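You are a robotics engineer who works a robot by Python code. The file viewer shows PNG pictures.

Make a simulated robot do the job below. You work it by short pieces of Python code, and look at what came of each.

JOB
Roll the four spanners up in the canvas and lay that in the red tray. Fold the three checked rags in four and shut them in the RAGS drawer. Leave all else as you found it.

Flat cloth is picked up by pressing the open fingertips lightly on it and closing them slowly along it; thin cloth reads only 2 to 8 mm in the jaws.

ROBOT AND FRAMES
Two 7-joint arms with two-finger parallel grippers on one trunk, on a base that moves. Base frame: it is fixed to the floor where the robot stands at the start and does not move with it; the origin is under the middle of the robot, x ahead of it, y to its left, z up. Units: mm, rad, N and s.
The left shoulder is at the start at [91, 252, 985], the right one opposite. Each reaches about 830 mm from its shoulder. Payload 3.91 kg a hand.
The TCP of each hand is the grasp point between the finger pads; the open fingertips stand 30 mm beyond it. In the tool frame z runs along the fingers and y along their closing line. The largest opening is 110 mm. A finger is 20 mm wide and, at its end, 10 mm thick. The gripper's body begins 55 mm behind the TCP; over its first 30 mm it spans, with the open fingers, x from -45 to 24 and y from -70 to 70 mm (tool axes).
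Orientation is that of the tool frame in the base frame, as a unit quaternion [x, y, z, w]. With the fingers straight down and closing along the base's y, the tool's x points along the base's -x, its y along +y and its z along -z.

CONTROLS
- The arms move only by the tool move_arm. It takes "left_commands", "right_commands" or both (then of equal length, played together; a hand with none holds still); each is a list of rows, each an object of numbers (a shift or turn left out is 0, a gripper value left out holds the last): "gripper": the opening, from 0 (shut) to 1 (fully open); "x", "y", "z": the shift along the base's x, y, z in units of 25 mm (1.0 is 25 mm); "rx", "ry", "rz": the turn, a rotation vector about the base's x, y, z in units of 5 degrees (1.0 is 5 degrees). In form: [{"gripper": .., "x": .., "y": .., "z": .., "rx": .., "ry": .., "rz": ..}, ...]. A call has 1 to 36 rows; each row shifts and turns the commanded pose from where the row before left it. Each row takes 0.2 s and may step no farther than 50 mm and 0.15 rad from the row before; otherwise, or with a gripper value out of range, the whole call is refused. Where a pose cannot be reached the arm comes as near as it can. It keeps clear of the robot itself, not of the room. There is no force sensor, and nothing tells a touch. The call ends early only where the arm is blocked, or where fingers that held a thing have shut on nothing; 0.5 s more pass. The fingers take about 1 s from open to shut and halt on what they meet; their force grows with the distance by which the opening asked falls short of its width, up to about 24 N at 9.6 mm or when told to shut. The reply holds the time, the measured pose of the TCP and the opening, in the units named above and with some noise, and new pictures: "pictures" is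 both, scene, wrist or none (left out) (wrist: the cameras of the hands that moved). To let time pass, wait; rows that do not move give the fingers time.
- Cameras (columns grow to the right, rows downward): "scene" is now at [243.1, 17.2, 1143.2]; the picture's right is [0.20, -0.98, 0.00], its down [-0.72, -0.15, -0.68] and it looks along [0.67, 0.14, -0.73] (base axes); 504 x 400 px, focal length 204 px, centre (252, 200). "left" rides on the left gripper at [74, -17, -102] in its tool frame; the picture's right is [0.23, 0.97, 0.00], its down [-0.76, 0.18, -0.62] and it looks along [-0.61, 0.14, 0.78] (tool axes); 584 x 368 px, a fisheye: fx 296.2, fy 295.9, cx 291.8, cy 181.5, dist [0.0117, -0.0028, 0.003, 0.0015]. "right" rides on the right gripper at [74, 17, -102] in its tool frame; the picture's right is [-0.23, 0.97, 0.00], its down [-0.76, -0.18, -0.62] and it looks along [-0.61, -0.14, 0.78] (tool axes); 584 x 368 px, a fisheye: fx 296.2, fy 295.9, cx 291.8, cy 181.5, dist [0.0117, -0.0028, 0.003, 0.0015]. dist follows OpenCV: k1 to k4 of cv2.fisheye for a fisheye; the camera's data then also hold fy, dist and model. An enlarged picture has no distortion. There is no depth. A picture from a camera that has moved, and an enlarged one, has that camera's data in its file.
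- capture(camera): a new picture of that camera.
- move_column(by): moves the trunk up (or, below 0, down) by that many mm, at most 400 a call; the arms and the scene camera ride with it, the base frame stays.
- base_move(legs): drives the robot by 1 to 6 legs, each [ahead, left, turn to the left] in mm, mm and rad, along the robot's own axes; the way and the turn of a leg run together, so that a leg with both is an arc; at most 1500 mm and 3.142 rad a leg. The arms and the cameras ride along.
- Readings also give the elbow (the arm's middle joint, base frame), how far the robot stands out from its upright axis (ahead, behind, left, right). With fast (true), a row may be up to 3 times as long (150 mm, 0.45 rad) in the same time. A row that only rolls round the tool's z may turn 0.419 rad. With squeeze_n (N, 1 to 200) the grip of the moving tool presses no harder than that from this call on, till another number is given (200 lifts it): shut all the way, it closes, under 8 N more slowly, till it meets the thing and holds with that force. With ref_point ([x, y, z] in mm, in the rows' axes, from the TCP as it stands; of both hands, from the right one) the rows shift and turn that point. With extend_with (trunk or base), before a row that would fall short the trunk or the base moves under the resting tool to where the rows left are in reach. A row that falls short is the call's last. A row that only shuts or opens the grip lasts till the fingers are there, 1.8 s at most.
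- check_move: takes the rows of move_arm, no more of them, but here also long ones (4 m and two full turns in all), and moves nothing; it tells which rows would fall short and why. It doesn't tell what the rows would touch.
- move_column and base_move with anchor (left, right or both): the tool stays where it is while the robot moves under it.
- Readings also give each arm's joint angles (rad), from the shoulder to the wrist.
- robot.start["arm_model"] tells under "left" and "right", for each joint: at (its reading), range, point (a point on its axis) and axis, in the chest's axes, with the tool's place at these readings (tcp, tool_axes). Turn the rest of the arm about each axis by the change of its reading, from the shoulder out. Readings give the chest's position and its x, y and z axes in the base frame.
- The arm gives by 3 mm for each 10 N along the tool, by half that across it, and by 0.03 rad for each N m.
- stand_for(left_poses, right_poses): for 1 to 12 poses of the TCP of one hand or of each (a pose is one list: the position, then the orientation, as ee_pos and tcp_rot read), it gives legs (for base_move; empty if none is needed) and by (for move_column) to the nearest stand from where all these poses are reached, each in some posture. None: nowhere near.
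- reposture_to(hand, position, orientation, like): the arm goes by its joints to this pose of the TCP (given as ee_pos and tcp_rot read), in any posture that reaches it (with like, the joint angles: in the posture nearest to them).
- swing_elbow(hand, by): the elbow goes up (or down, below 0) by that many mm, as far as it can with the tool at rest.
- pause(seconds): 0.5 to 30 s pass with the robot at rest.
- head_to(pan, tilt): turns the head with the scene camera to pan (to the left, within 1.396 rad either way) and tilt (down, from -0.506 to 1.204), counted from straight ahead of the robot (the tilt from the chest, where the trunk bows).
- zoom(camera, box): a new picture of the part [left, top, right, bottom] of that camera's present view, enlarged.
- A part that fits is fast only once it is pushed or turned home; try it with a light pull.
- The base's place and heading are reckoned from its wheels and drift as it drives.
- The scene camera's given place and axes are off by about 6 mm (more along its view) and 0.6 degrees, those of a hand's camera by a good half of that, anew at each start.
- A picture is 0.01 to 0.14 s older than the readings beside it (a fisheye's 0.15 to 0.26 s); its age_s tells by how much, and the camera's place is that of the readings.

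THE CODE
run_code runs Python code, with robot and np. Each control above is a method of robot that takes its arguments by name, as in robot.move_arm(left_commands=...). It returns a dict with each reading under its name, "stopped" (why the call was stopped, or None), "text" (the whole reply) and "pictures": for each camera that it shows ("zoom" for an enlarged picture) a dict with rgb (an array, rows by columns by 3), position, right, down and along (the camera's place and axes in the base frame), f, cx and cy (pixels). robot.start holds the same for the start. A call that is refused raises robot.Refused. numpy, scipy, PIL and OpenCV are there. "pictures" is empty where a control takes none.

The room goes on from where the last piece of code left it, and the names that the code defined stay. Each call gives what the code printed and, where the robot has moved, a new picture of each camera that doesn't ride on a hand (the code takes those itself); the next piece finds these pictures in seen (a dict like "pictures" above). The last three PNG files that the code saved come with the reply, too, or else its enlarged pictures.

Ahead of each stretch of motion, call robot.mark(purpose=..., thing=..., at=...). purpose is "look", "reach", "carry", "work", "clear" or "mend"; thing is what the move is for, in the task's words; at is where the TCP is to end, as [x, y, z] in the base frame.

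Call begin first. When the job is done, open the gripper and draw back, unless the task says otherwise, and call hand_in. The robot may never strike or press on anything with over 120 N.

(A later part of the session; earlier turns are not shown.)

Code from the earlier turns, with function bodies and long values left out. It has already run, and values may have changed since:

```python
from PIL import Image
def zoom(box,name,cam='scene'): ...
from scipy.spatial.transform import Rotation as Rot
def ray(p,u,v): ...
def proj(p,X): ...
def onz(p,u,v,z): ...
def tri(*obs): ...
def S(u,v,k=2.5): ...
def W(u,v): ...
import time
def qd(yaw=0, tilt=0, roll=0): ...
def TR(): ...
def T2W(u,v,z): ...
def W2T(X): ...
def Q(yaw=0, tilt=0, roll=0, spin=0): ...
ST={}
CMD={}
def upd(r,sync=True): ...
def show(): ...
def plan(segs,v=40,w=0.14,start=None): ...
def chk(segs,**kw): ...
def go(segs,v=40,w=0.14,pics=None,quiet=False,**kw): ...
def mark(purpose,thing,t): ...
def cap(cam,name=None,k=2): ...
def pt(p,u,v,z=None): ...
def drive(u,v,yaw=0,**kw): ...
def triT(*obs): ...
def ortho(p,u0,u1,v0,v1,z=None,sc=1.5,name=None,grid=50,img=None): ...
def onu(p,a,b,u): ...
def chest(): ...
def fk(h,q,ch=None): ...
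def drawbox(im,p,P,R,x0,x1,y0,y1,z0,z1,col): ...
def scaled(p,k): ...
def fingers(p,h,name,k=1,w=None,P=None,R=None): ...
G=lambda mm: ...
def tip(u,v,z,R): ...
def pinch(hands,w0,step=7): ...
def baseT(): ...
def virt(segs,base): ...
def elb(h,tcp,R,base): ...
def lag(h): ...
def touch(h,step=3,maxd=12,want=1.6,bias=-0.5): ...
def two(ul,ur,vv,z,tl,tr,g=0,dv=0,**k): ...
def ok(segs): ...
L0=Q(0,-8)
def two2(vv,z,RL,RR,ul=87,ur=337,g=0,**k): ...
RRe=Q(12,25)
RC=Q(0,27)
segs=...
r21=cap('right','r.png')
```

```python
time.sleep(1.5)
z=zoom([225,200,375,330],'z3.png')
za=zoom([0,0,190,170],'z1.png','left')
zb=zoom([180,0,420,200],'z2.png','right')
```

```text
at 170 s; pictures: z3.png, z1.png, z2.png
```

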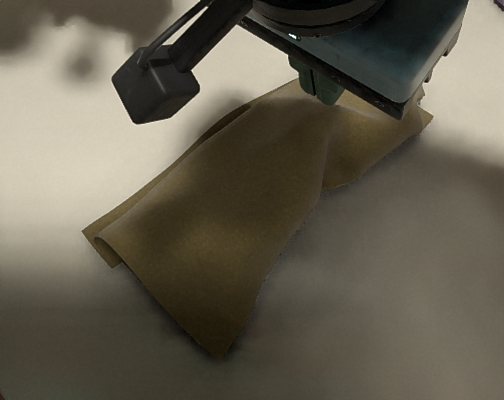

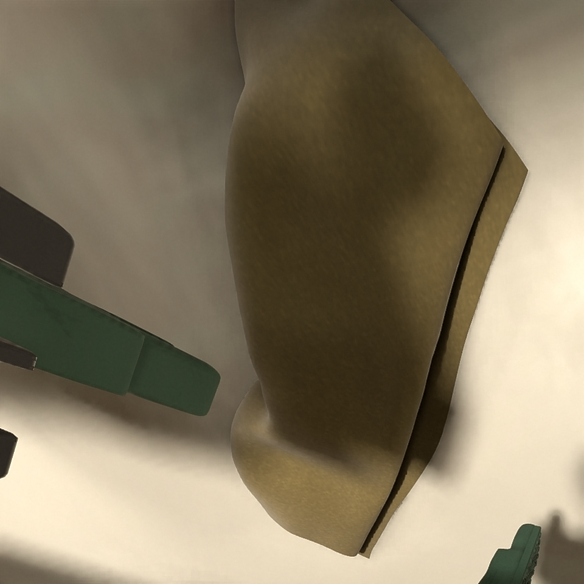

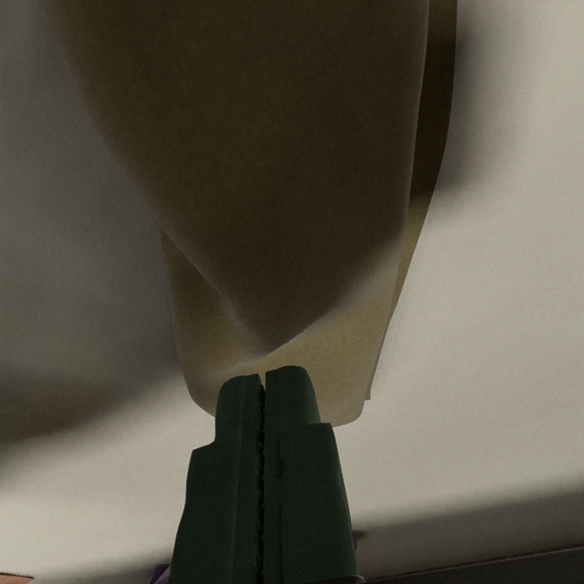

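```python
print('peak',triT((z,335,112),(za,268,440),(zb,265,357)))
print('near left corner',triT((z,82,231),(za,527,171)),'near top-left',triT((z,96,238),(za,504,147)))
print('far left',triT((za,370,558),(zb,371,400)))
print('near right',pt(z,222,360,782),'right waist',pt(z,324,190,782),'far right',pt(z,433,117,785))
def bright(p,name,g=0.6):
    im=(255*(p['rgb']/255.)**g); im=im/np.percentile(im,99.5)*255
    Image.fromarray(np.clip(im,0,255).astype(np.uint8)).save(name)
zc=zoom([238,262,308,322],'z1.png'); bright(zc,'z1.png')
zd=zoom([305,205,375,265],'z2.png'); bright(zd,'z2.png')
bright(z,'z3.png')
```

```text
peak (array([262.3, 532. , 813.9]), [2.0, 1.0, 2.1])
near left corner (array([ 87.4, 608. , 771.7]), [2.7, 2.7]) near top-left (array([ 88.7, 597.1, 775.1]), [3.5, 3.5])
far left (array([366.6, 572.1, 772.3]), [3.6, 3.6])
near right [ 89.5 492.8 782. ] right waist [223.3 510.9 782. ] far right [334.5 487.3 785. ]
at 170 s; pictures: z1.png, z2.png, z3.png
```

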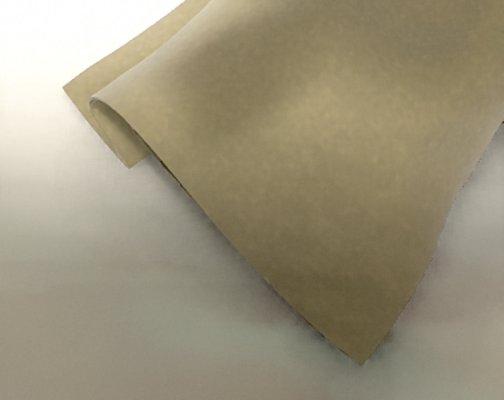

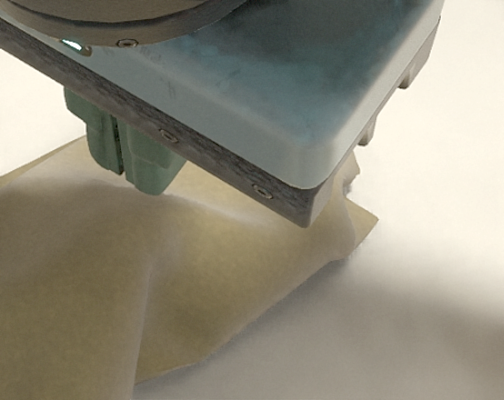

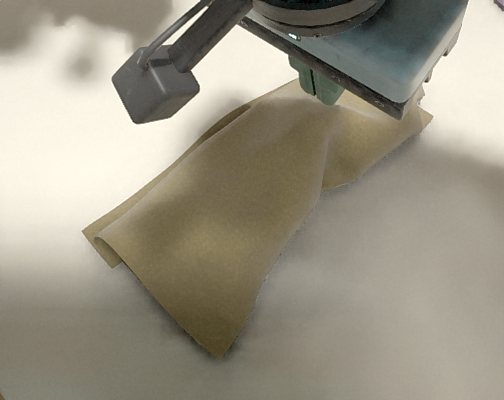

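```python
def gam(im,g=0.6):
    im=(255*(im/255.)**g); return np.clip(im,0,255).astype(np.uint8)
zb2=zoom([150,0,480,230],'z2.png','right')
a=ortho(za,60,390,470,650,z=779,sc=2.6,grid=25); b=ortho(zb2,60,390,470,650,z=778,sc=2.6,grid=25); c=ortho(z,60,390,470,650,z=780,sc=2.6,grid=25)
Image.fromarray(gam(np.hstack([a,b,c]))).save('o1.png')
```

```text
at 170 s; pictures: z2.png, o1.png
```

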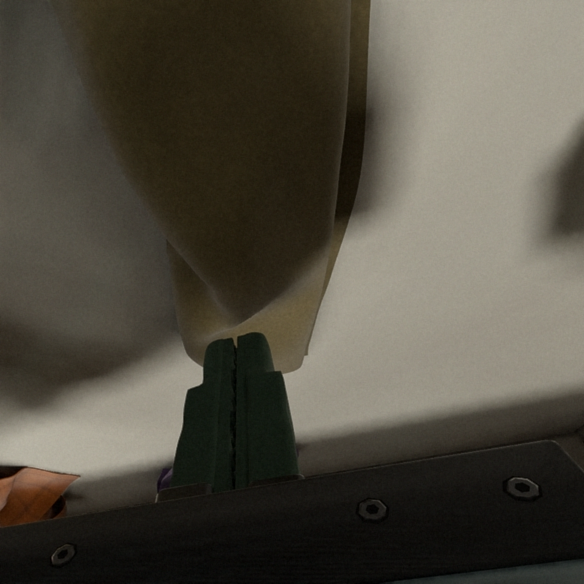

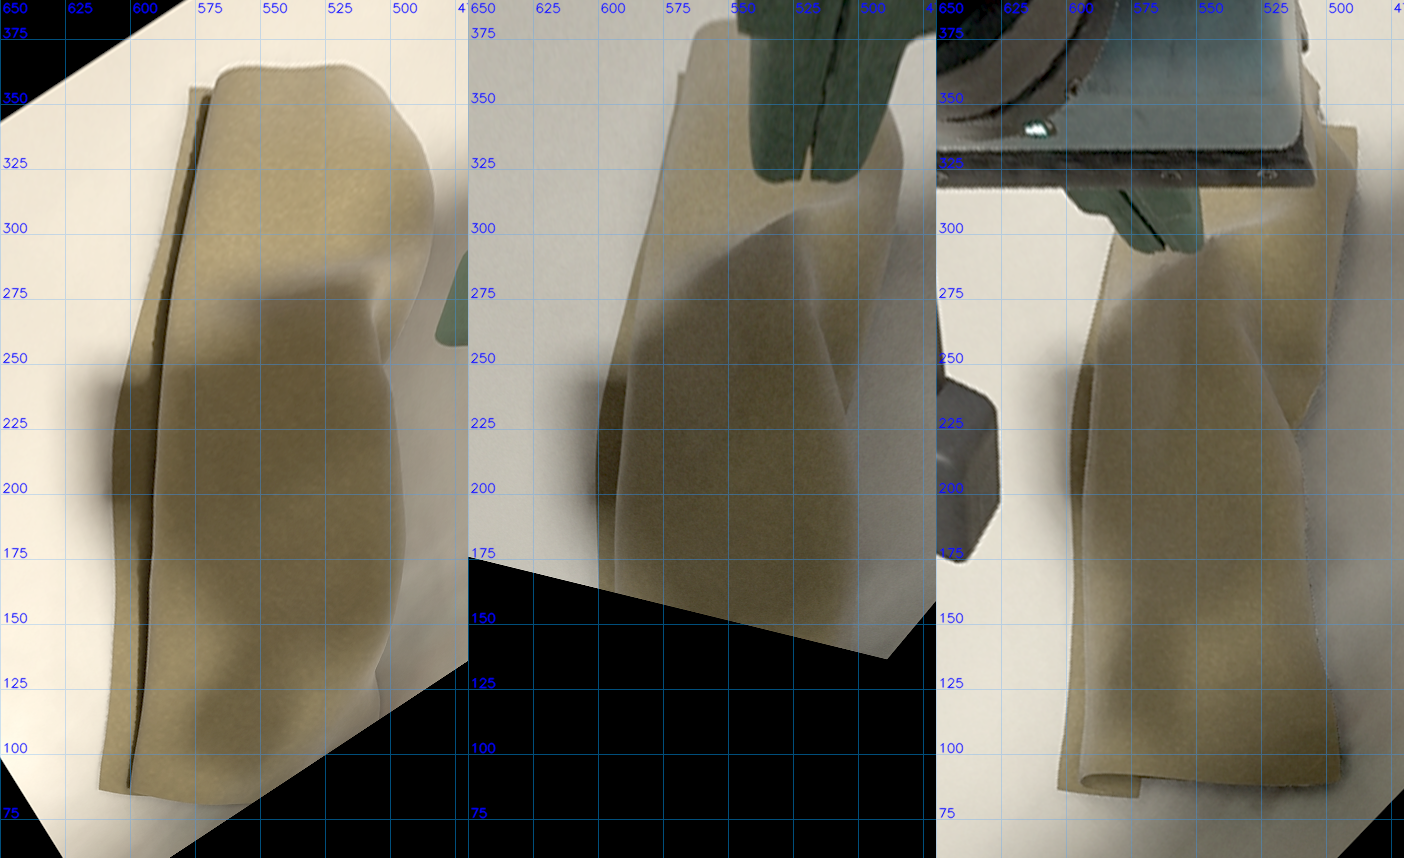

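```python
RS=Q(85,4)
mark('mend','canvas end',tip(220,604,781,RS))
segs=[dict(L=((210,690,880),Q(55,2),G(90)),R=(tip(221,420,890,Q(0,18)),Q(0,18),G(60))),dict(L=(tip(220,607,815,RS),RS,1),R=(tip(221,370,900,Q(0,10)),Q(0,10),G(84)))]
chk(segs); go(segs)
l23=cap('left','l.png')
za=zoom([60,0,520,200],'z1.png','left')
a=ortho(za,60,390,470,650,z=780,sc=2.6,grid=25)
Image.fromarray(gam(a)).save('o1.png')
```

```text
every row is in reach
t 172.5 stopped None base [441.5, 142.3, 0.468] out [630.0, 320.0, 350.0, 520.0]
  left T [220.6 604.8 844.7] cmd [219.8 604.9 844.9] w 110.0 elbow [ -42.  753. 1025.] rerr 0.3 q [2.335, 0.188, -1.599, 1.395, -1.506, 1.63, -1.009]
  right T [216.1 369.7 929.2] cmd [215.8 370.  929.5] w 84.1 elbow [ 283.   84. 1060.] rerr 0.3 q [2.484, 0.749, -1.436, 2.155, 1.752, -1.792, 1.967]
at 172 s; pictures: scene, l.png, z1.png, o1.png
```

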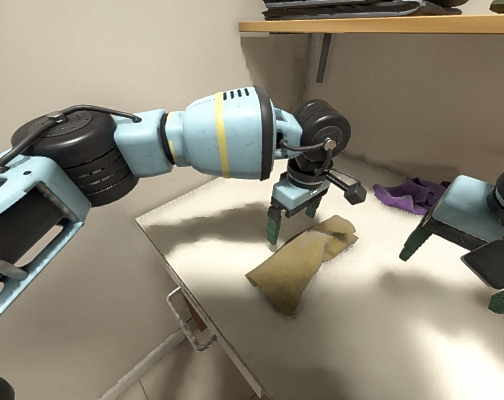

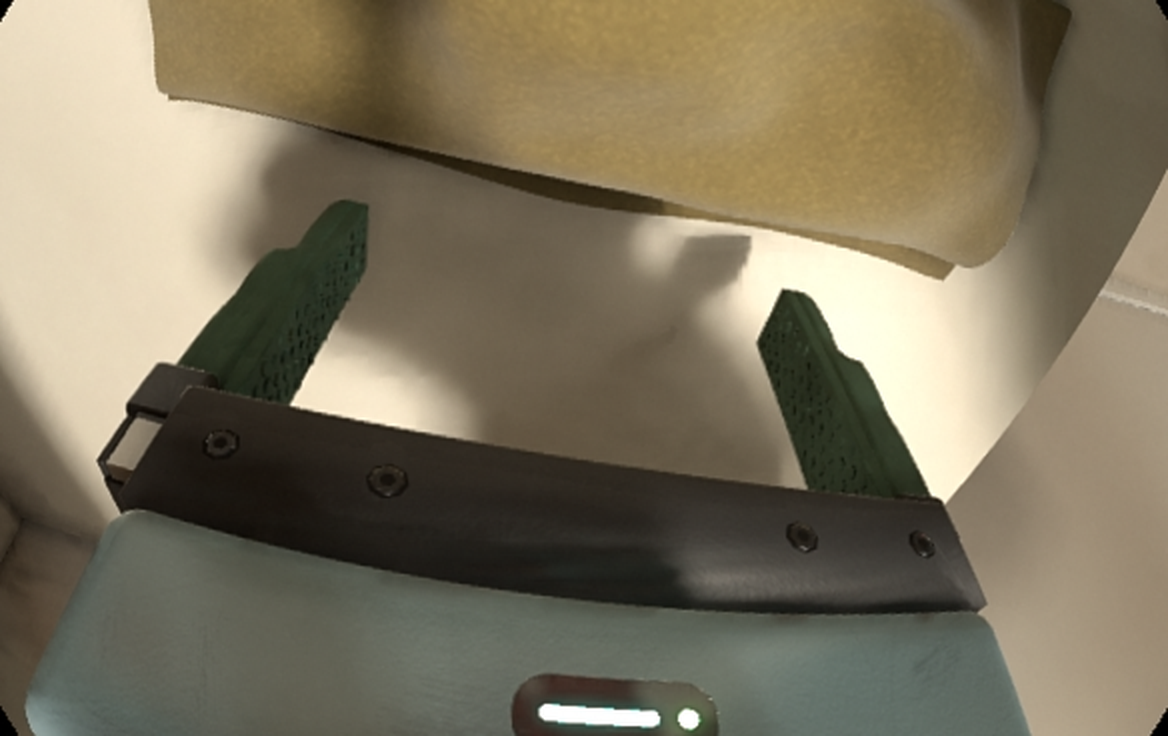

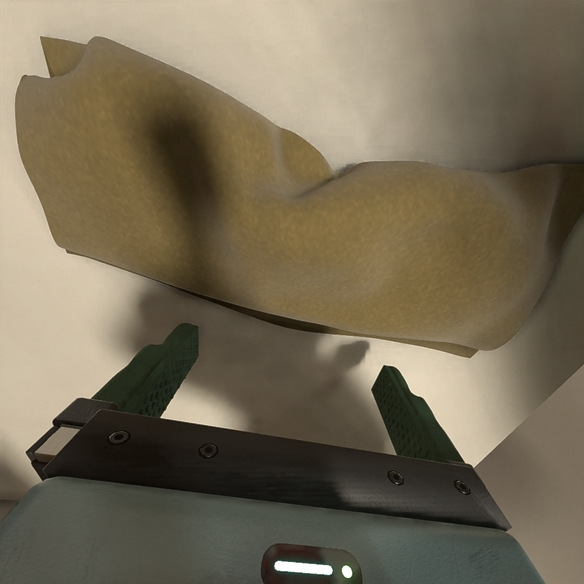

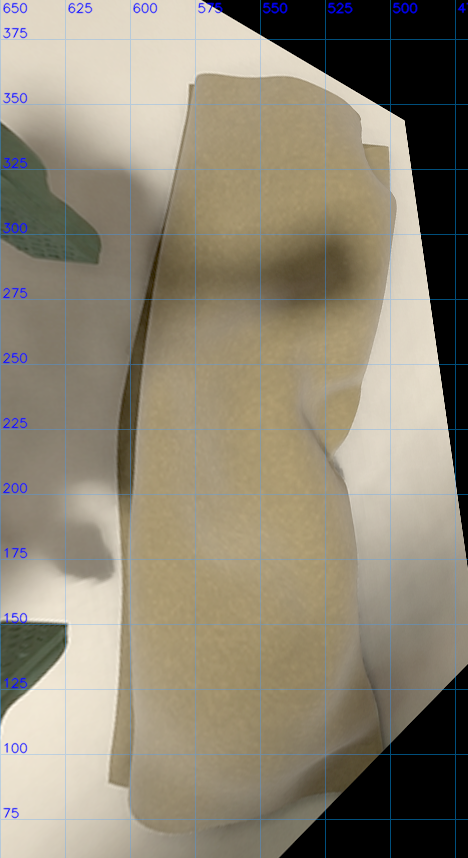

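```python
go([dict(L=(tip(219,602,790,RS),RS,1),v=14),dict(L=(tip(219,601.5,780.3,RS),RS,1),v=5)],quiet=True); touch('left',step=2,maxd=4)
zt=W2T(CMD['left'][0])[2]-30*np.cos(np.radians(4))
go([dict(L=(tip(219,652,zt,Q(88,4)),Q(88,4),1),v=10)])
za=zoom([60,0,520,200],'z1.png','left')
z=zoom([215,190,375,330],'z3.png')
```

```text
left lowered 0 lag 1.5 at [219.1 599.5 811.7]
t 174.9 stopped None base [441.5, 142.4, 0.468] out [650.0, 320.0, 380.0, 520.0]
  left T [218.4 650.1 811.4] cmd [218.9 649.9 810.2] w 110.0 elbow [ -59.  776. 1006.] rerr 0.5 q [2.278, 0.271, -1.623, 1.386, -1.553, 1.578, -1.052]
  right T [215.6 369.8 929.6] cmd [215.8 370.  929.5] w 84.1 elbow [ 283.   84. 1060.] rerr 0.4 q [2.484, 0.747, -1.436, 2.155, 1.752, -1.792, 1.969]
at 175 s; pictures: scene, z1.png, z3.png
```

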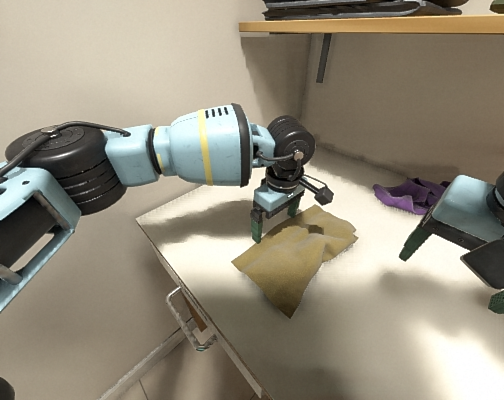

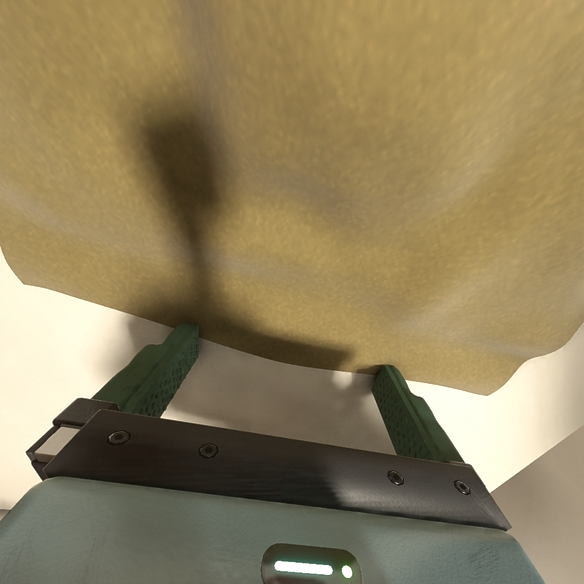

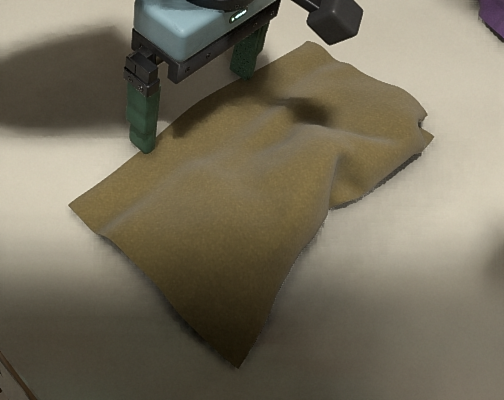

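```python
zprev=z
go([dict(L=(tip(219,682,zt,Q(89,4)),Q(89,4),1),v=8)])
z=zoom([215,190,375,330],'z3.png')
a=ortho(zprev,60,390,470,710,z=781,sc=2.2,grid=25);b=ortho(z,60,390,470,710,z=781,sc=2.2,grid=25)
Image.fromarray(gam(np.hstack([a,b]),0.8)).save('o1.png')
```

```text
t 176.2 stopped None base [441.5, 142.4, 0.468] out [670.0, 320.0, 390.0, 520.0]
  left T [219.  680.6 811.5] cmd [219.  679.9 810.2] w 110.0 elbow [ -67.  785. 1005.] rerr 0.4 q [2.276, 0.309, -1.625, 1.349, -1.557, 1.58, -1.105]
  right T [215.6 369.8 929.6] cmd [215.8 370.  929.5] w 84.1 elbow [ 283.   84. 1060.] rerr 0.4 q [2.484, 0.747, -1.436, 2.155, 1.752, -1.792, 1.969]
at 176 s; pictures: scene, z3.png, o1.png
```

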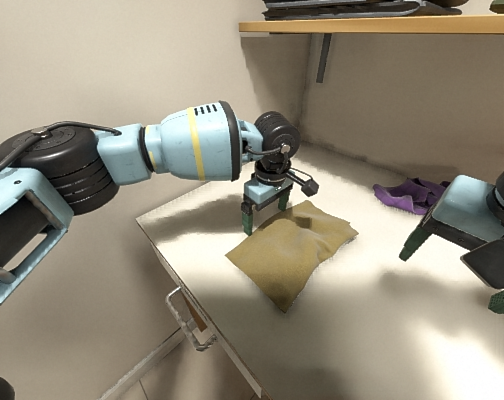

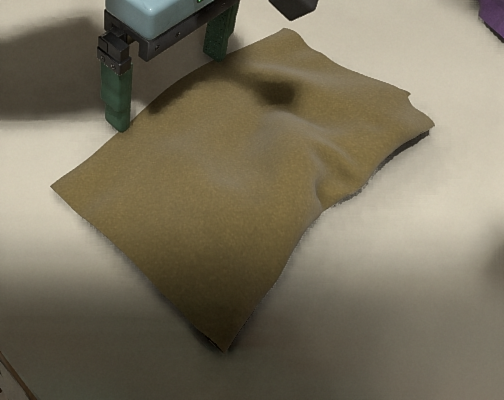

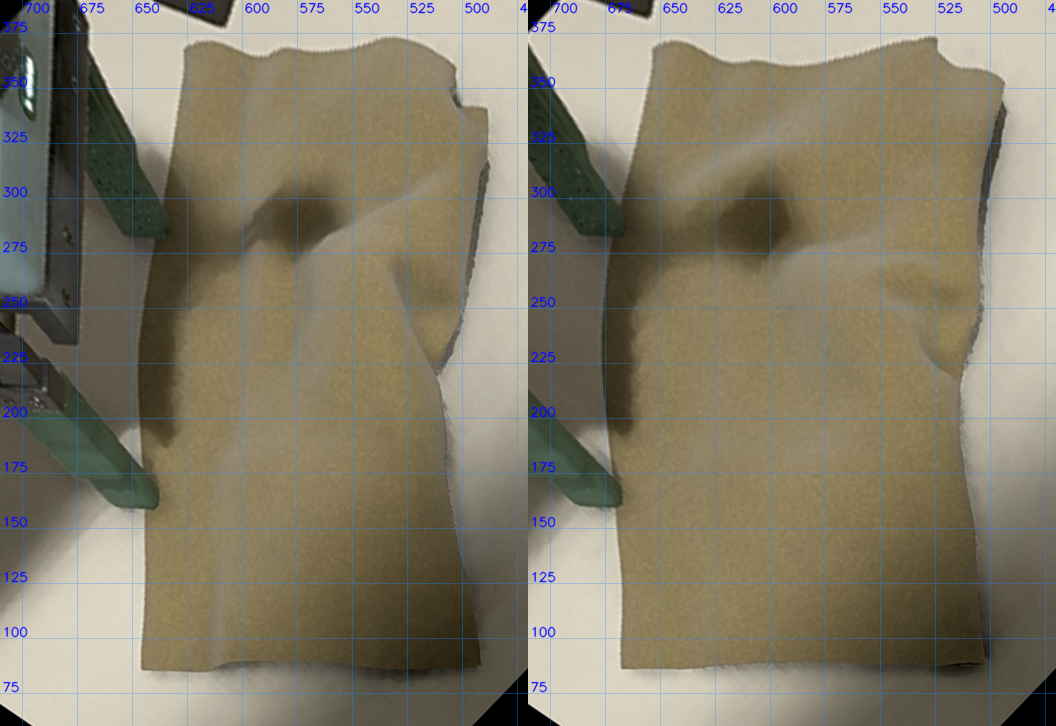

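```python
RC=Q(0,8)
mark('mend','canvas roll',tip(219,542,780,RC))
segs=[dict(L=(tip(219,690,820,Q(85,3)),Q(85,3),1),v=20),dict(L=((205,735,890),Q(20,0),G(70)),R=(tip(219,480,865,RC),RC,G(100))),dict(R=(tip(219,540,835,RC),RC,G(100)))]
chk(segs+[dict(R=(tip(219,542,779,RC),RC,G(100)))]); go(segs)
zb=zoom([130,0,450,230],'z2.png','right')
za=zoom([0,0,200,200],'z1.png','left')
z=zoom([215,190,375,330],'z3.png')
```

```text
every row is in reach
t 179.6 stopped None base [441.5, 142.4, 0.468] out [670.0, 320.0, 420.0, 370.0]
  left T [205.2 735.6 889.7] cmd [205. 735. 890.] w 69.9 elbow [ -91.  804. 1032.] rerr 0.1 q [2.367, 0.4, -1.524, 1.269, -1.466, 1.717, -2.466]
  right T [214.  540.4 864.3] cmd [214.8 540.  864.7] w 99.8 elbow [ 268.  244. 1034.] rerr 0.2 q [2.37, 0.272, -1.559, 1.644, 1.597, -1.667, 1.922]
at 180 s; pictures: scene, z2.png, z1.png, z3.png
```

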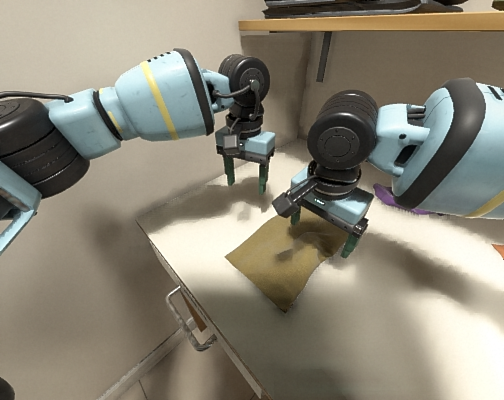

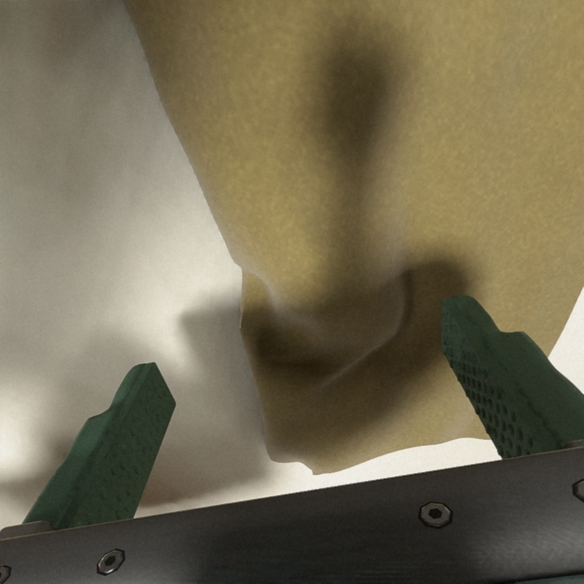

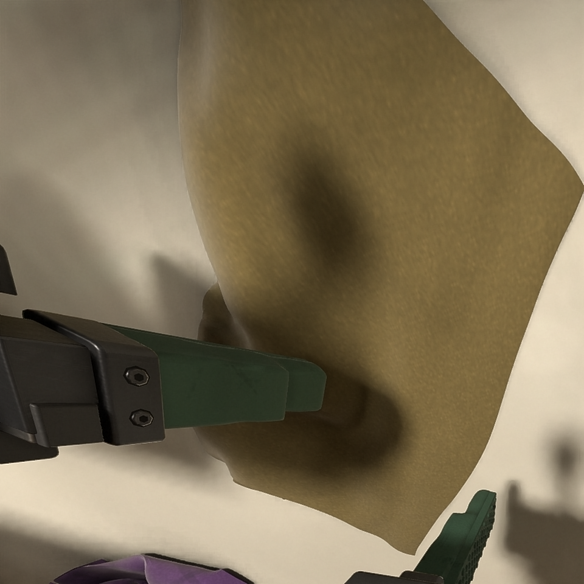

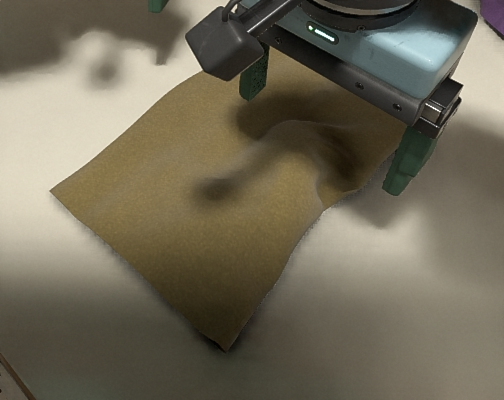

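```python
go([dict(R=(tip(219,544,800,RC),RC,G(100)),v=15),dict(R=(tip(219,544,786,RC),RC,G(100)),v=7)],quiet=True); print(lag('right'))
go([dict(R=(tip(219,544,778.5,RC),RC,G(100)),v=4)],quiet=True); print(lag('right'),W2T(ST['right_ee_pos']))
zb=zoom([130,0,450,230],'z2.png','right')
z=zoom([215,190,375,330],'z3.png')
```

```text
-1.1080420622471365
0.9919579377528862 [214.34671089 544.22239712 809.2       ]
at 182 s; pictures: scene, z2.png, z3.png
```

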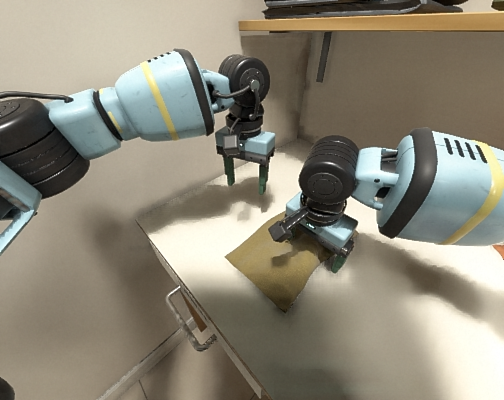

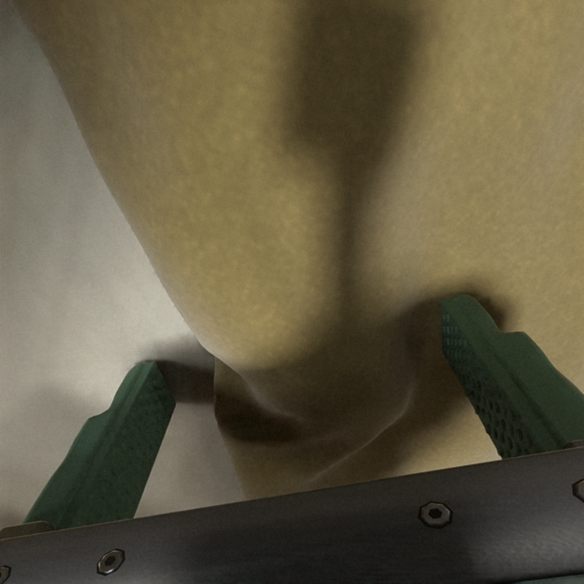

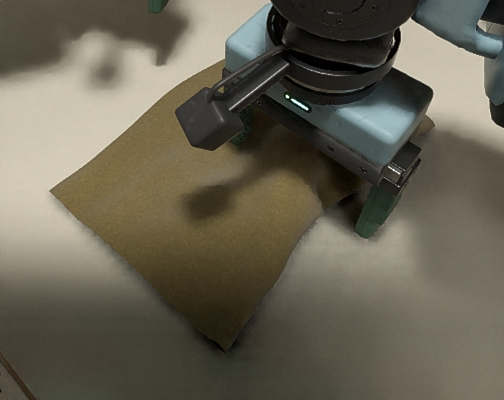

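```python
go([dict(R=(None,None,G(28)),n=12),dict(R=(None,None,0))]); print(lag('right'))
zb=zoom([130,0,450,230],'z2.png','right')
za=zoom([0,0,200,200],'z1.png','left')
z=zoom([215,190,375,330],'z3.png')
```

```text
t 187.3 stopped None base [441.5, 142.4, 0.468] out [670.0, 320.0, 420.0, 370.0]
  left T [204.9 735.5 889.5] cmd [205. 735. 890.] w 69.9 elbow [ -91.  804. 1033.] rerr 0.2 q [2.363, 0.4, -1.525, 1.271, -1.468, 1.714, -2.464]
  right T [214.4 544.3 809.6] cmd [214.8 544.  808.2] w 19.8 elbow [ 271.  246. 1005.] rerr 0.4 q [2.281, 0.269, -1.614, 1.656, 1.501, -1.587, 1.943]
1.3919579377528635
at 187 s; pictures: scene, z2.png, z1.png, z3.png
```

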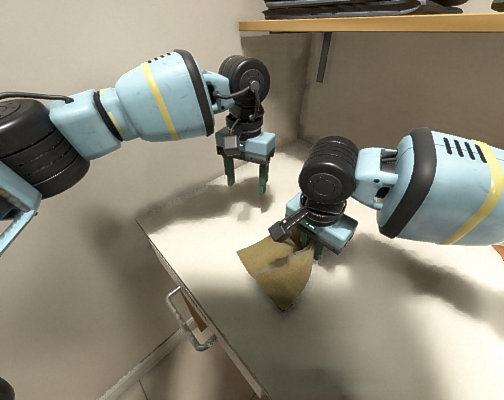

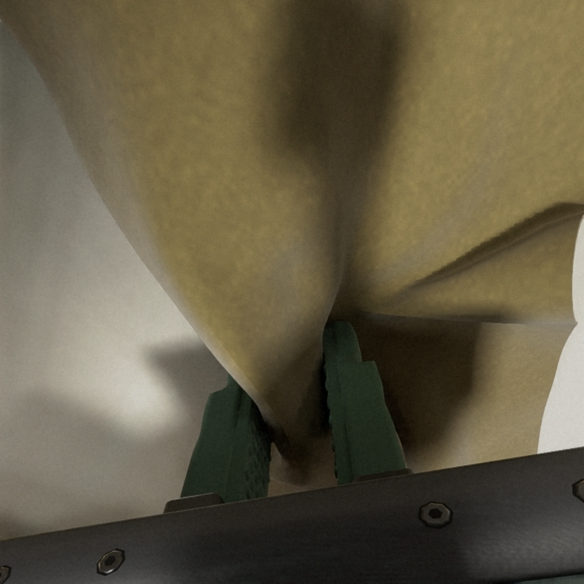

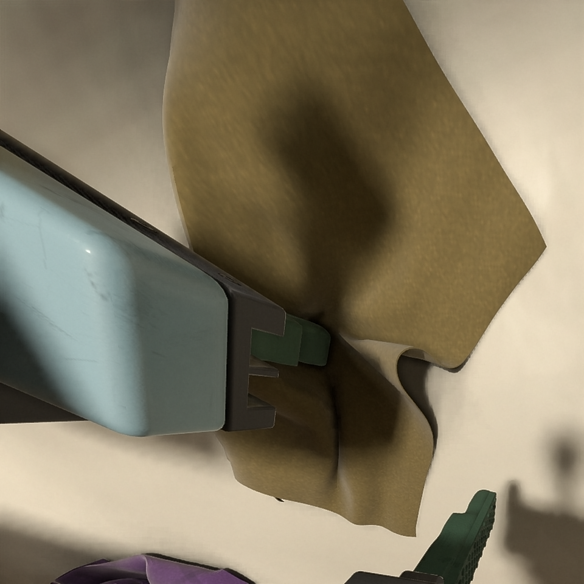

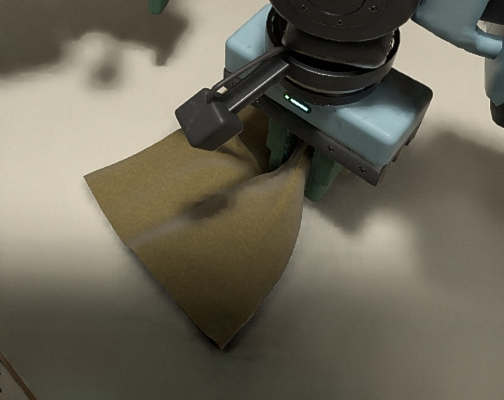

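```python
mark('work','canvas roll',tip(219,544,870,RC))
for zz in (790,803):
    r=go([dict(R=(tip(219,544,zz,RC),RC,0),v=4)],quiet=True); print(zz,ST['right_gripper_width'],lag('right'))
    if r['stopped'] or ST['right_gripper_width']<12: break
zb=zoom([130,0,450,230],'z2.png','right')
za=zoom([0,0,200,200],'z1.png','left')
z=zoom([215,190,375,330],'z3.png')
```

```text
790 17.8 -0.40804206224720474
803 17.8 -1.308042062247182
at 190 s; pictures: scene, z2.png, z1.png, z3.png
```

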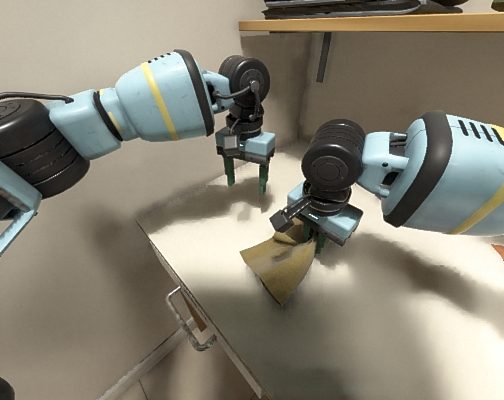

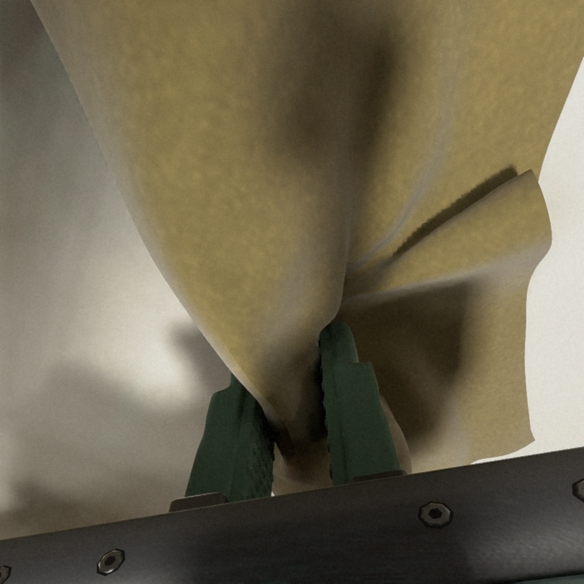

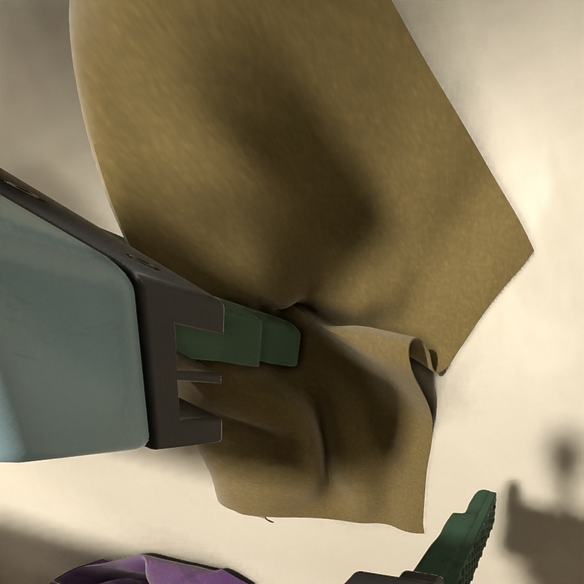

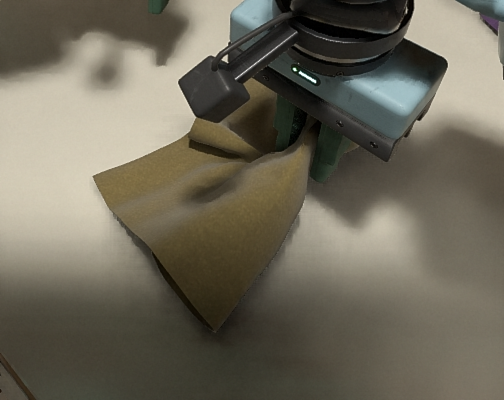

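```python
for zz in (835,885):
    r=go([dict(R=(tip(219,544,zz,RC),RC,0),v=8)],quiet=True); print(zz,ST['right_gripper_width'],lag('right'))
    if r['stopped'] or ST['right_gripper_width']<12: break
zb=zoom([130,0,450,230],'z2.png','right')
za=zoom([0,0,200,200],'z1.png','left')
z=zoom([215,150,395,310],'z3.png')
```

```text
835 17.8 -1.1080420622471365
885 17.8 -0.9080420622472047
at 193 s; pictures: scene, z2.png, z1.png, z3.png
```

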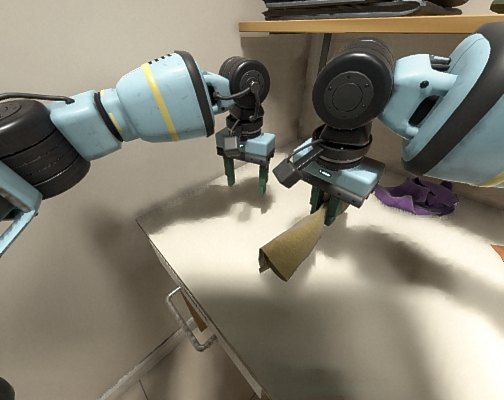

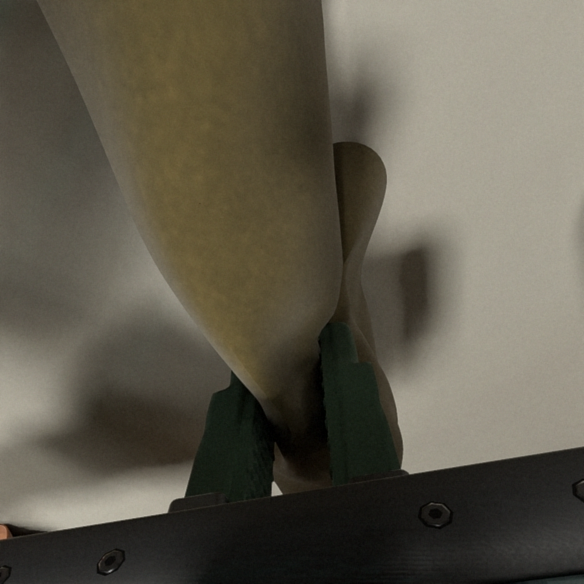

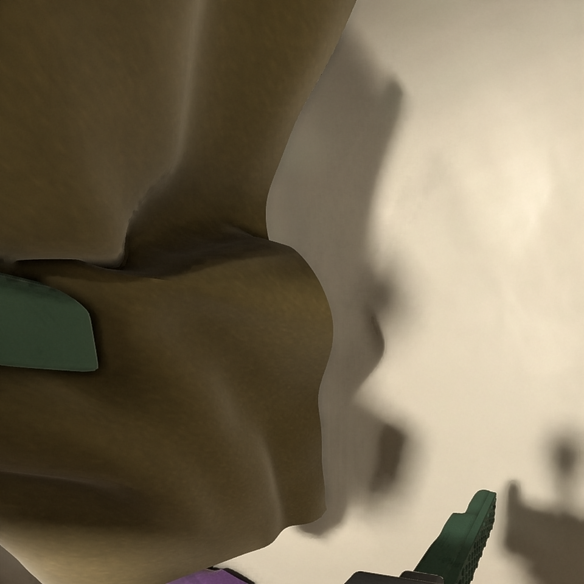

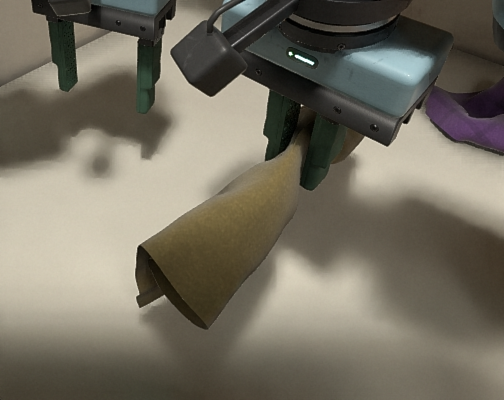

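```python
zc=zoom([243,228,313,293],'z1.png'); bright(zc,'z1.png',0.55)
l24=cap('left'); bright(l24,'l.png',0.7)
zd=zoom([0,0,330,250],'z2.png','left'); bright(zd,'z2.png',0.6)
```

```text
at 193 s; pictures: z1.png, l.png, z2.png
```

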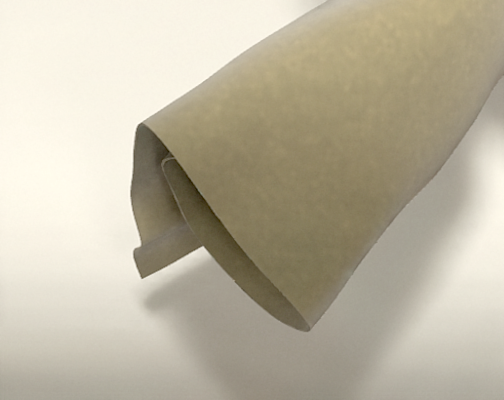

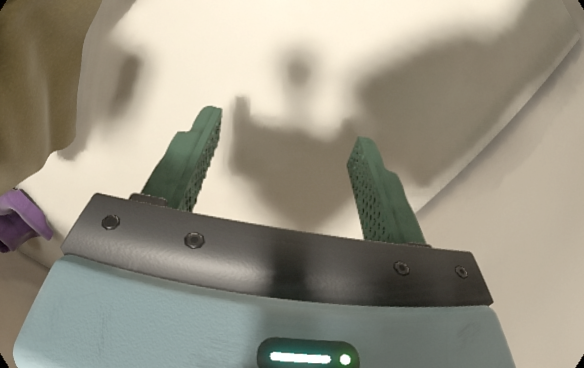

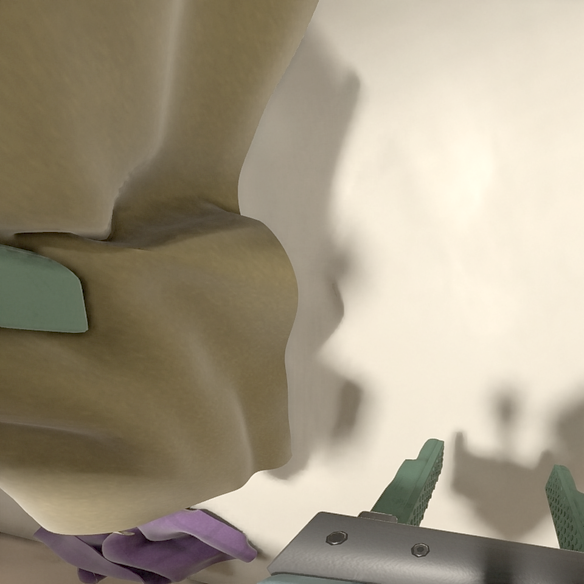

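```python
print(robot.stand_for(right_poses=[list(T2W(*tip(540,10,1190,RC)))+list(RC.as_quat()),list(T2W(*tip(540,10,1290,Q(0,15))))+list(Q(0,15).as_quat())])['text'])
mark('carry','canvas roll',tip(540,10,1190,RC))
segs=[dict(R=(tip(175,490,915,RC),RC,0),v=18)]
chk(segs); go(segs)
r=robot.move_column(by=265); upd(r); show(); print(ST['chest position'],ST['chest axes'],ST['trunk travel left (down, up)'])
r=robot.head_to(pan=-0.85,tilt=0.55); upd(r)
s9=cap('scene','s.png')
```

```text
legs: [[150.0, 0.0, 0.0]]
by: 200.0
every row is in reach
t 194.6 stopped None base [441.5, 142.4, 0.468] out [670.0, 320.0, 420.0, 400.0]
  left T [205.4 735.5 889.4] cmd [205. 735. 890.] w 69.9 elbow [ -92.  804. 1033.] rerr 0.2 q [2.361, 0.4, -1.525, 1.271, -1.468, 1.714, -2.466]
  right T [170.7 489.6 943.4] cmd [170.8 490.  944.7] w 17.8 elbow [ 269.  212. 1078.] rerr 0.2 q [2.496, 0.356, -1.44, 1.845, 1.768, -1.778, 2.065]
t 198.6 stopped None base [441.6, 142.4, 0.468] out [670.0, 280.0, 320.0, 380.0]
  left T [ 205.6  737.  1151.8] cmd [ 205.6  737.  1151.8] w 69.9 elbow [ -95.  686. 1299.] rerr 0.0 q [1.854, 0.099, -1.522, 0.579, -1.548, 1.717, -2.859]
  right T [ 171.5  491.  1206.3] cmd [ 171.5  491.  1206.3] w 17.8 elbow [ 198.  206. 1290.] rerr 0.0 q [1.806, 0.255, -1.253, 1.538, 1.496, -1.948, 1.812]
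[432.1, 138.2, 1257.2] [[0.8814, 0.4468, -0.1535], [-0.4522, 0.8919, -0.0002], [0.1368, 0.0696, 0.9882]] [-507.0, 7.0]
at 201 s; pictures: scene, s.png
```

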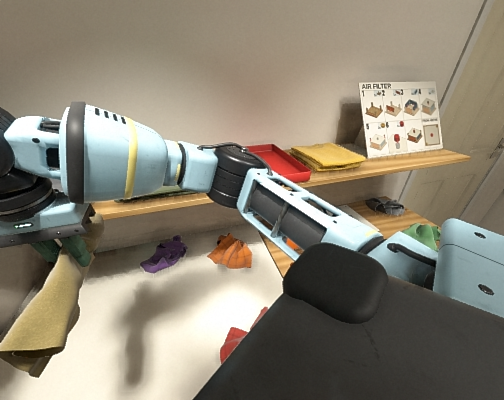

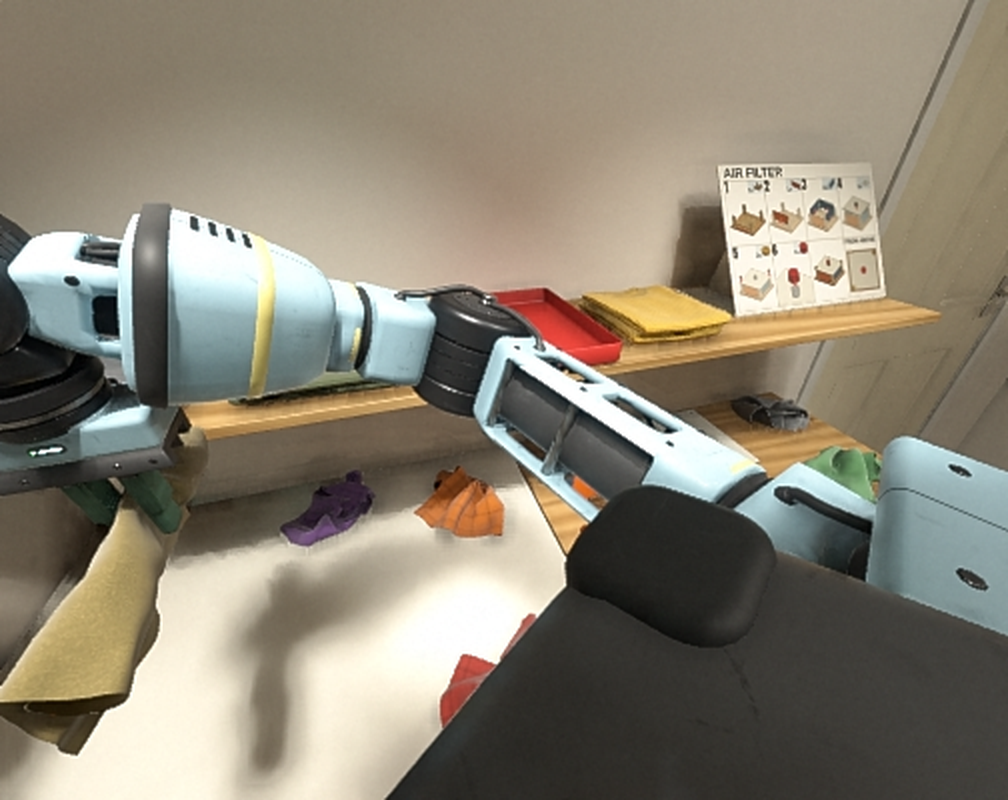

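```python
print('tray',pt(s9,*W(545,289),1203),pt(s9,*W(622,343),1203),'shelf edge',pt(s9,*W(700,352),1170),pt(s9,*W(300,415),1170))
mark('look','gap between robot and table',(-20,650,1090))
segs=[dict(L=((100,700,1120),Q(135),G(70)),w=0.4),dict(L=((-20,650,1090),Q(250),G(70)),w=0.4)]
chk(segs)
try:
    go(segs)
except robot.Refused as e:
    print(e); 
    for s in segs: s['w']=0.145
    go(segs)
l25=cap('left','l.png')
zd=zoom([142,0,442,220],'z2.png','left')
```

```text
tray [ 669.1  -65.8 1203. ] [ 364.9  -72.2 1203. ] shelf edge [ 359.8 -221.9 1170. ] [ 348.3  394.9 1170. ]
every row is in reach
row 1 steps farther than a row can; nothing moved
t 206.5 stopped None base [441.5, 142.4, 0.468] out [510.0, 280.0, 530.0, 380.0]
  left T [ -19.6  650.  1091.9] cmd [ -20.  650. 1090.] w 69.9 elbow [-274.  827. 1273.] rerr 0.2 q [1.801, 0.796, -1.574, 2.053, -1.499, 1.587, 1.923]
  right T [ 170.8  490.1 1208.2] cmd [ 171.   490.2 1207.7] w 17.8 elbow [ 198.  205. 1291.] rerr 0.0 q [1.81, 0.255, -1.251, 1.538, 1.499, -1.951, 1.812]
at 207 s; pictures: scene, l.png, z2.png
```

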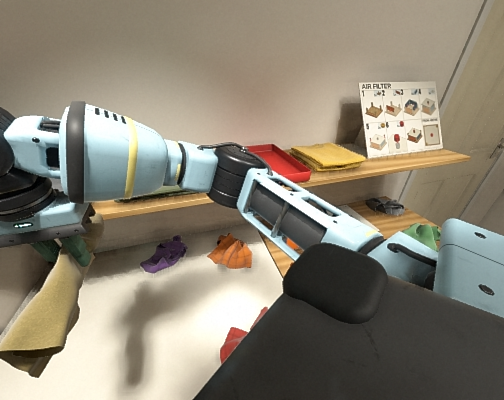

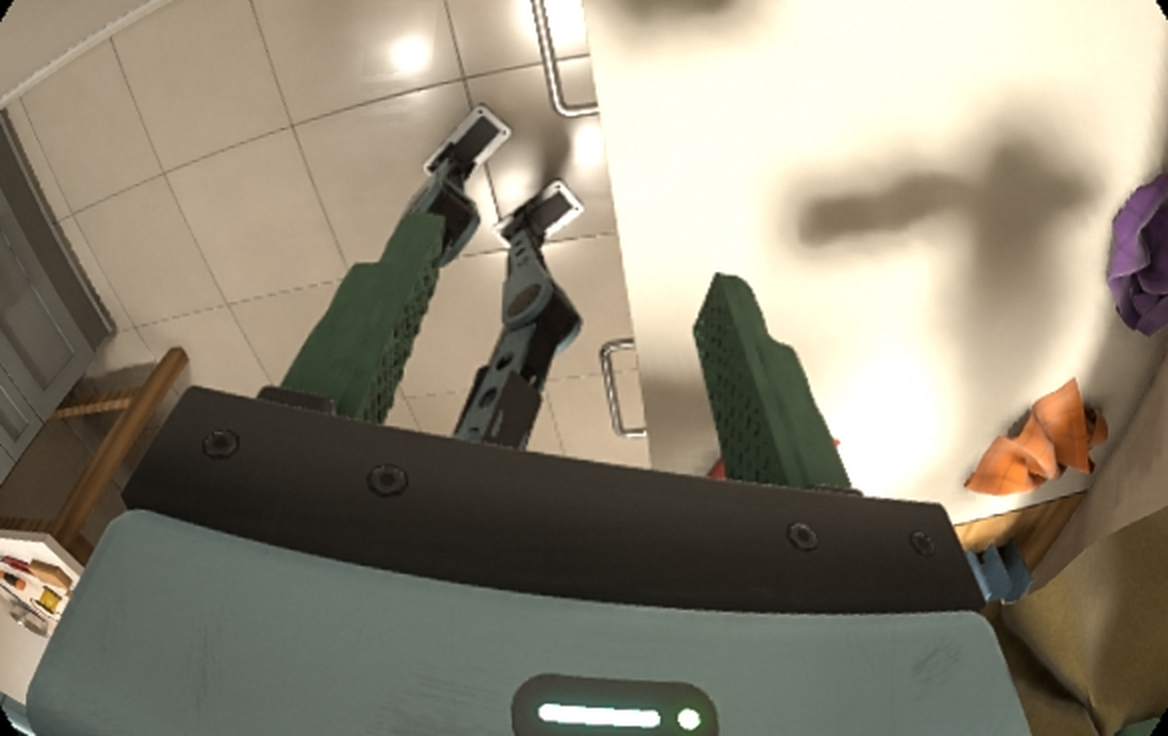

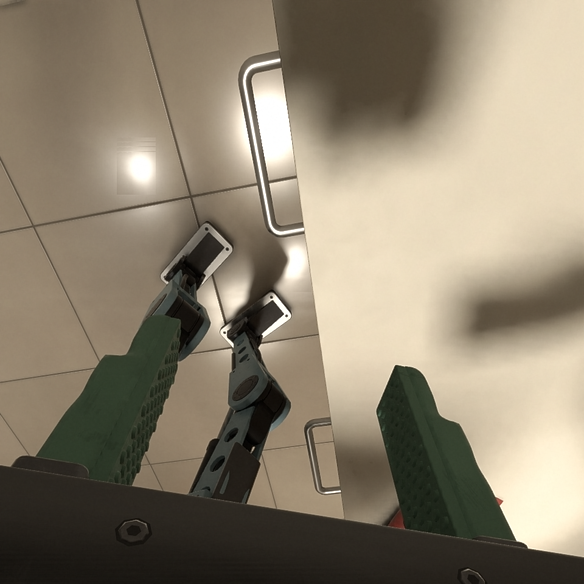

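```python
def toR(X):
    u,v,y=baseT(); return Rot.from_euler('z',-y,degrees=True).apply(np.array(X)-[u,v,0]).round()
print('toes',toR(pt(l25,*W(582,208),15)),toR(pt(l25,*W(560,181),15)),toR(pt(l25,*W(510,133),15)),'heel',toR(pt(l25,*W(497,232),15)))
for nm,px in (('knee',(580,325)),('thigh mid',(541,400)),('thigh up',(526,448)),('thigh back',(455,436))):
    print(nm,[ (toR(pt(l25,*W(*px),z)),pt(l25,*W(*px),z)[0]) for z in (400,500,600,700,800)])
print('handle',pt(l25,*W(604,352),682),pt(l25,*W(617,432),682),'table edge',pt(l25,*W(640,400),779),pt(l25,*W(590,50),779))
RT=Q(0,12)
for base in [(-249,290,31.7),(-215,250,35),(-215,220,40),(-230,250,50),(-180,150,15),(-165,255,0)]:
    segs=[dict(R=(tip(190,300,1290,Q(0,14)),Q(0,14),None)),dict(R=(tip(330,80,1290,Q(0,16)),Q(0,16),None)),dict(R=(tip(520,30,1290,Q(0,16)),Q(0,16),None)),dict(R=(tip(520,30,1182,RT),RT,None))]
    print(base,ok(virt(segs,base))[:220])
```

```text
toes [ 109. -159.   15.] [112. -81.  15.] [102.  66.  15.] heel [-72. -85.  15.]
knee [(array([  82., -187.,  400.]), np.float64(-81.4)), (array([ 126., -133.,  500.]), np.float64(-72.4)), (array([170., -78., 600.]), np.float64(-63.5)), (array([214., -24., 700.]), np.float64(-54.5)), (array([259.,  31., 800.]), np.float64(-45.6))]
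thigh mid [(array([ -77., -272.,  400.]), np.float64(-172.2)), (array([ -13., -206.,  500.]), np.float64(-151.8)), (array([  51., -141.,  600.]), np.float64(-131.4)), (array([116., -76., 700.]), np.float64(-111.0)), (array([180., -11., 800.]), np.float64(-90.6))]
thigh up [(array([-185., -349.,  400.]), np.float64(-223.1)), (array([-107., -274.,  500.]), np.float64(-196.3)), (array([ -29., -199.,  600.]), np.float64(-169.5)), (array([  49., -124.,  700.]), np.float64(-142.6)), (array([127., -49., 800.]), np.float64(-115.8))]
thigh back [(array([-272., -238.,  400.]), np.float64(-355.6)), (array([-183., -177.,  500.]), np.float64(-312.0)), (array([ -95., -116.,  600.]), np.float64(-268.5)), (array([ -6., -55., 700.]), np.float64(-225.0)), (array([ 83.,   6., 800.]), np.float64(-181.5))]
handle [-34.7 331.4 682. ] [-31.1 206.  682. ] table edge [ -1.9 344.9 779. ] [-12.5 663.6 779. ]
(-249, 290, 31.7) every row is in reach
(-215, 250, 35) every row is in reach
(-215, 220, 40) every row is in reach
(-230, 250, 50) right hand would fall short: row 2, 3, 4 (row 2: joint 1, 6 at its end (1 is at the shoulder); short by 156.0 mm and 0.017 rad; another posture of the arm reaches the last pose; with extend_with the robot looks for a pla
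(-180, 150, 15) every row is in reach
(-165, 255, 0) right hand would fall short: row 3, 4 (row 3: the arm is stretched; short by 23.0 mm and 0.0 rad; the last pose is in reach with the trunk moved by -50.0 mm; with extend_with the robot looks for a place from which the ro
at 207 s; pictures: scene
```

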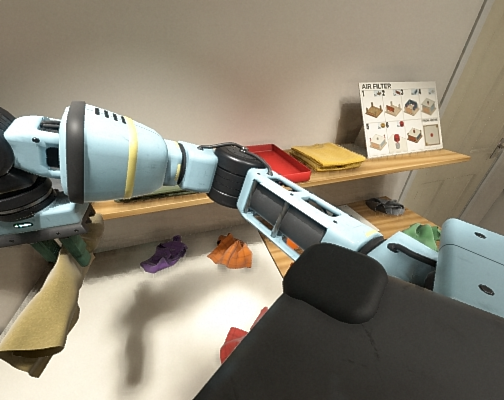

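```python
mark('carry','canvas roll',tip(517,35,1185,RT))
segs=[dict(R=(tip(172,430,1255,Q(0,13)),Q(0,13),0),v=22),dict(R=(tip(190,300,1292,Q(0,15)),Q(0,15),0),v=28),dict(R=(tip(270,135,1305,Q(0,16)),Q(0,16),0),v=30),dict(R=(tip(400,45,1305,Q(0,16)),Q(0,16),0),v=28),dict(R=(tip(500,30,1295,Q(0,16)),Q(0,16),0),v=20)]
t=ok(segs); print(t)
if t.startswith('every'):
    go(segs)
    r26=cap('right','r.png'); s10=cap('scene')
    z=zoom([170,100,330,227],'z3.png')
```

```text
every row is in reach
t 212.9 stopped None base [441.5, 142.4, 0.468] out [530.0, 280.0, 530.0, 660.0]
  left T [ -19.7  649.9 1091.8] cmd [ -20.  650. 1090.] w 69.9 elbow [-274.  827. 1273.] rerr 0.5 q [1.801, 0.796, -1.574, 2.053, -1.497, 1.588, 1.92]
  right T [ 491.6   29.  1324.1] cmd [ 491.7   30.  1323.8] w 17.8 elbow [ 175.  -51. 1370.] rerr 0.2 q [2.351, 0.99, -1.785, 0.862, 1.513, -1.77, 0.368]
at 214 s; pictures: scene, r.png, z3.png
```

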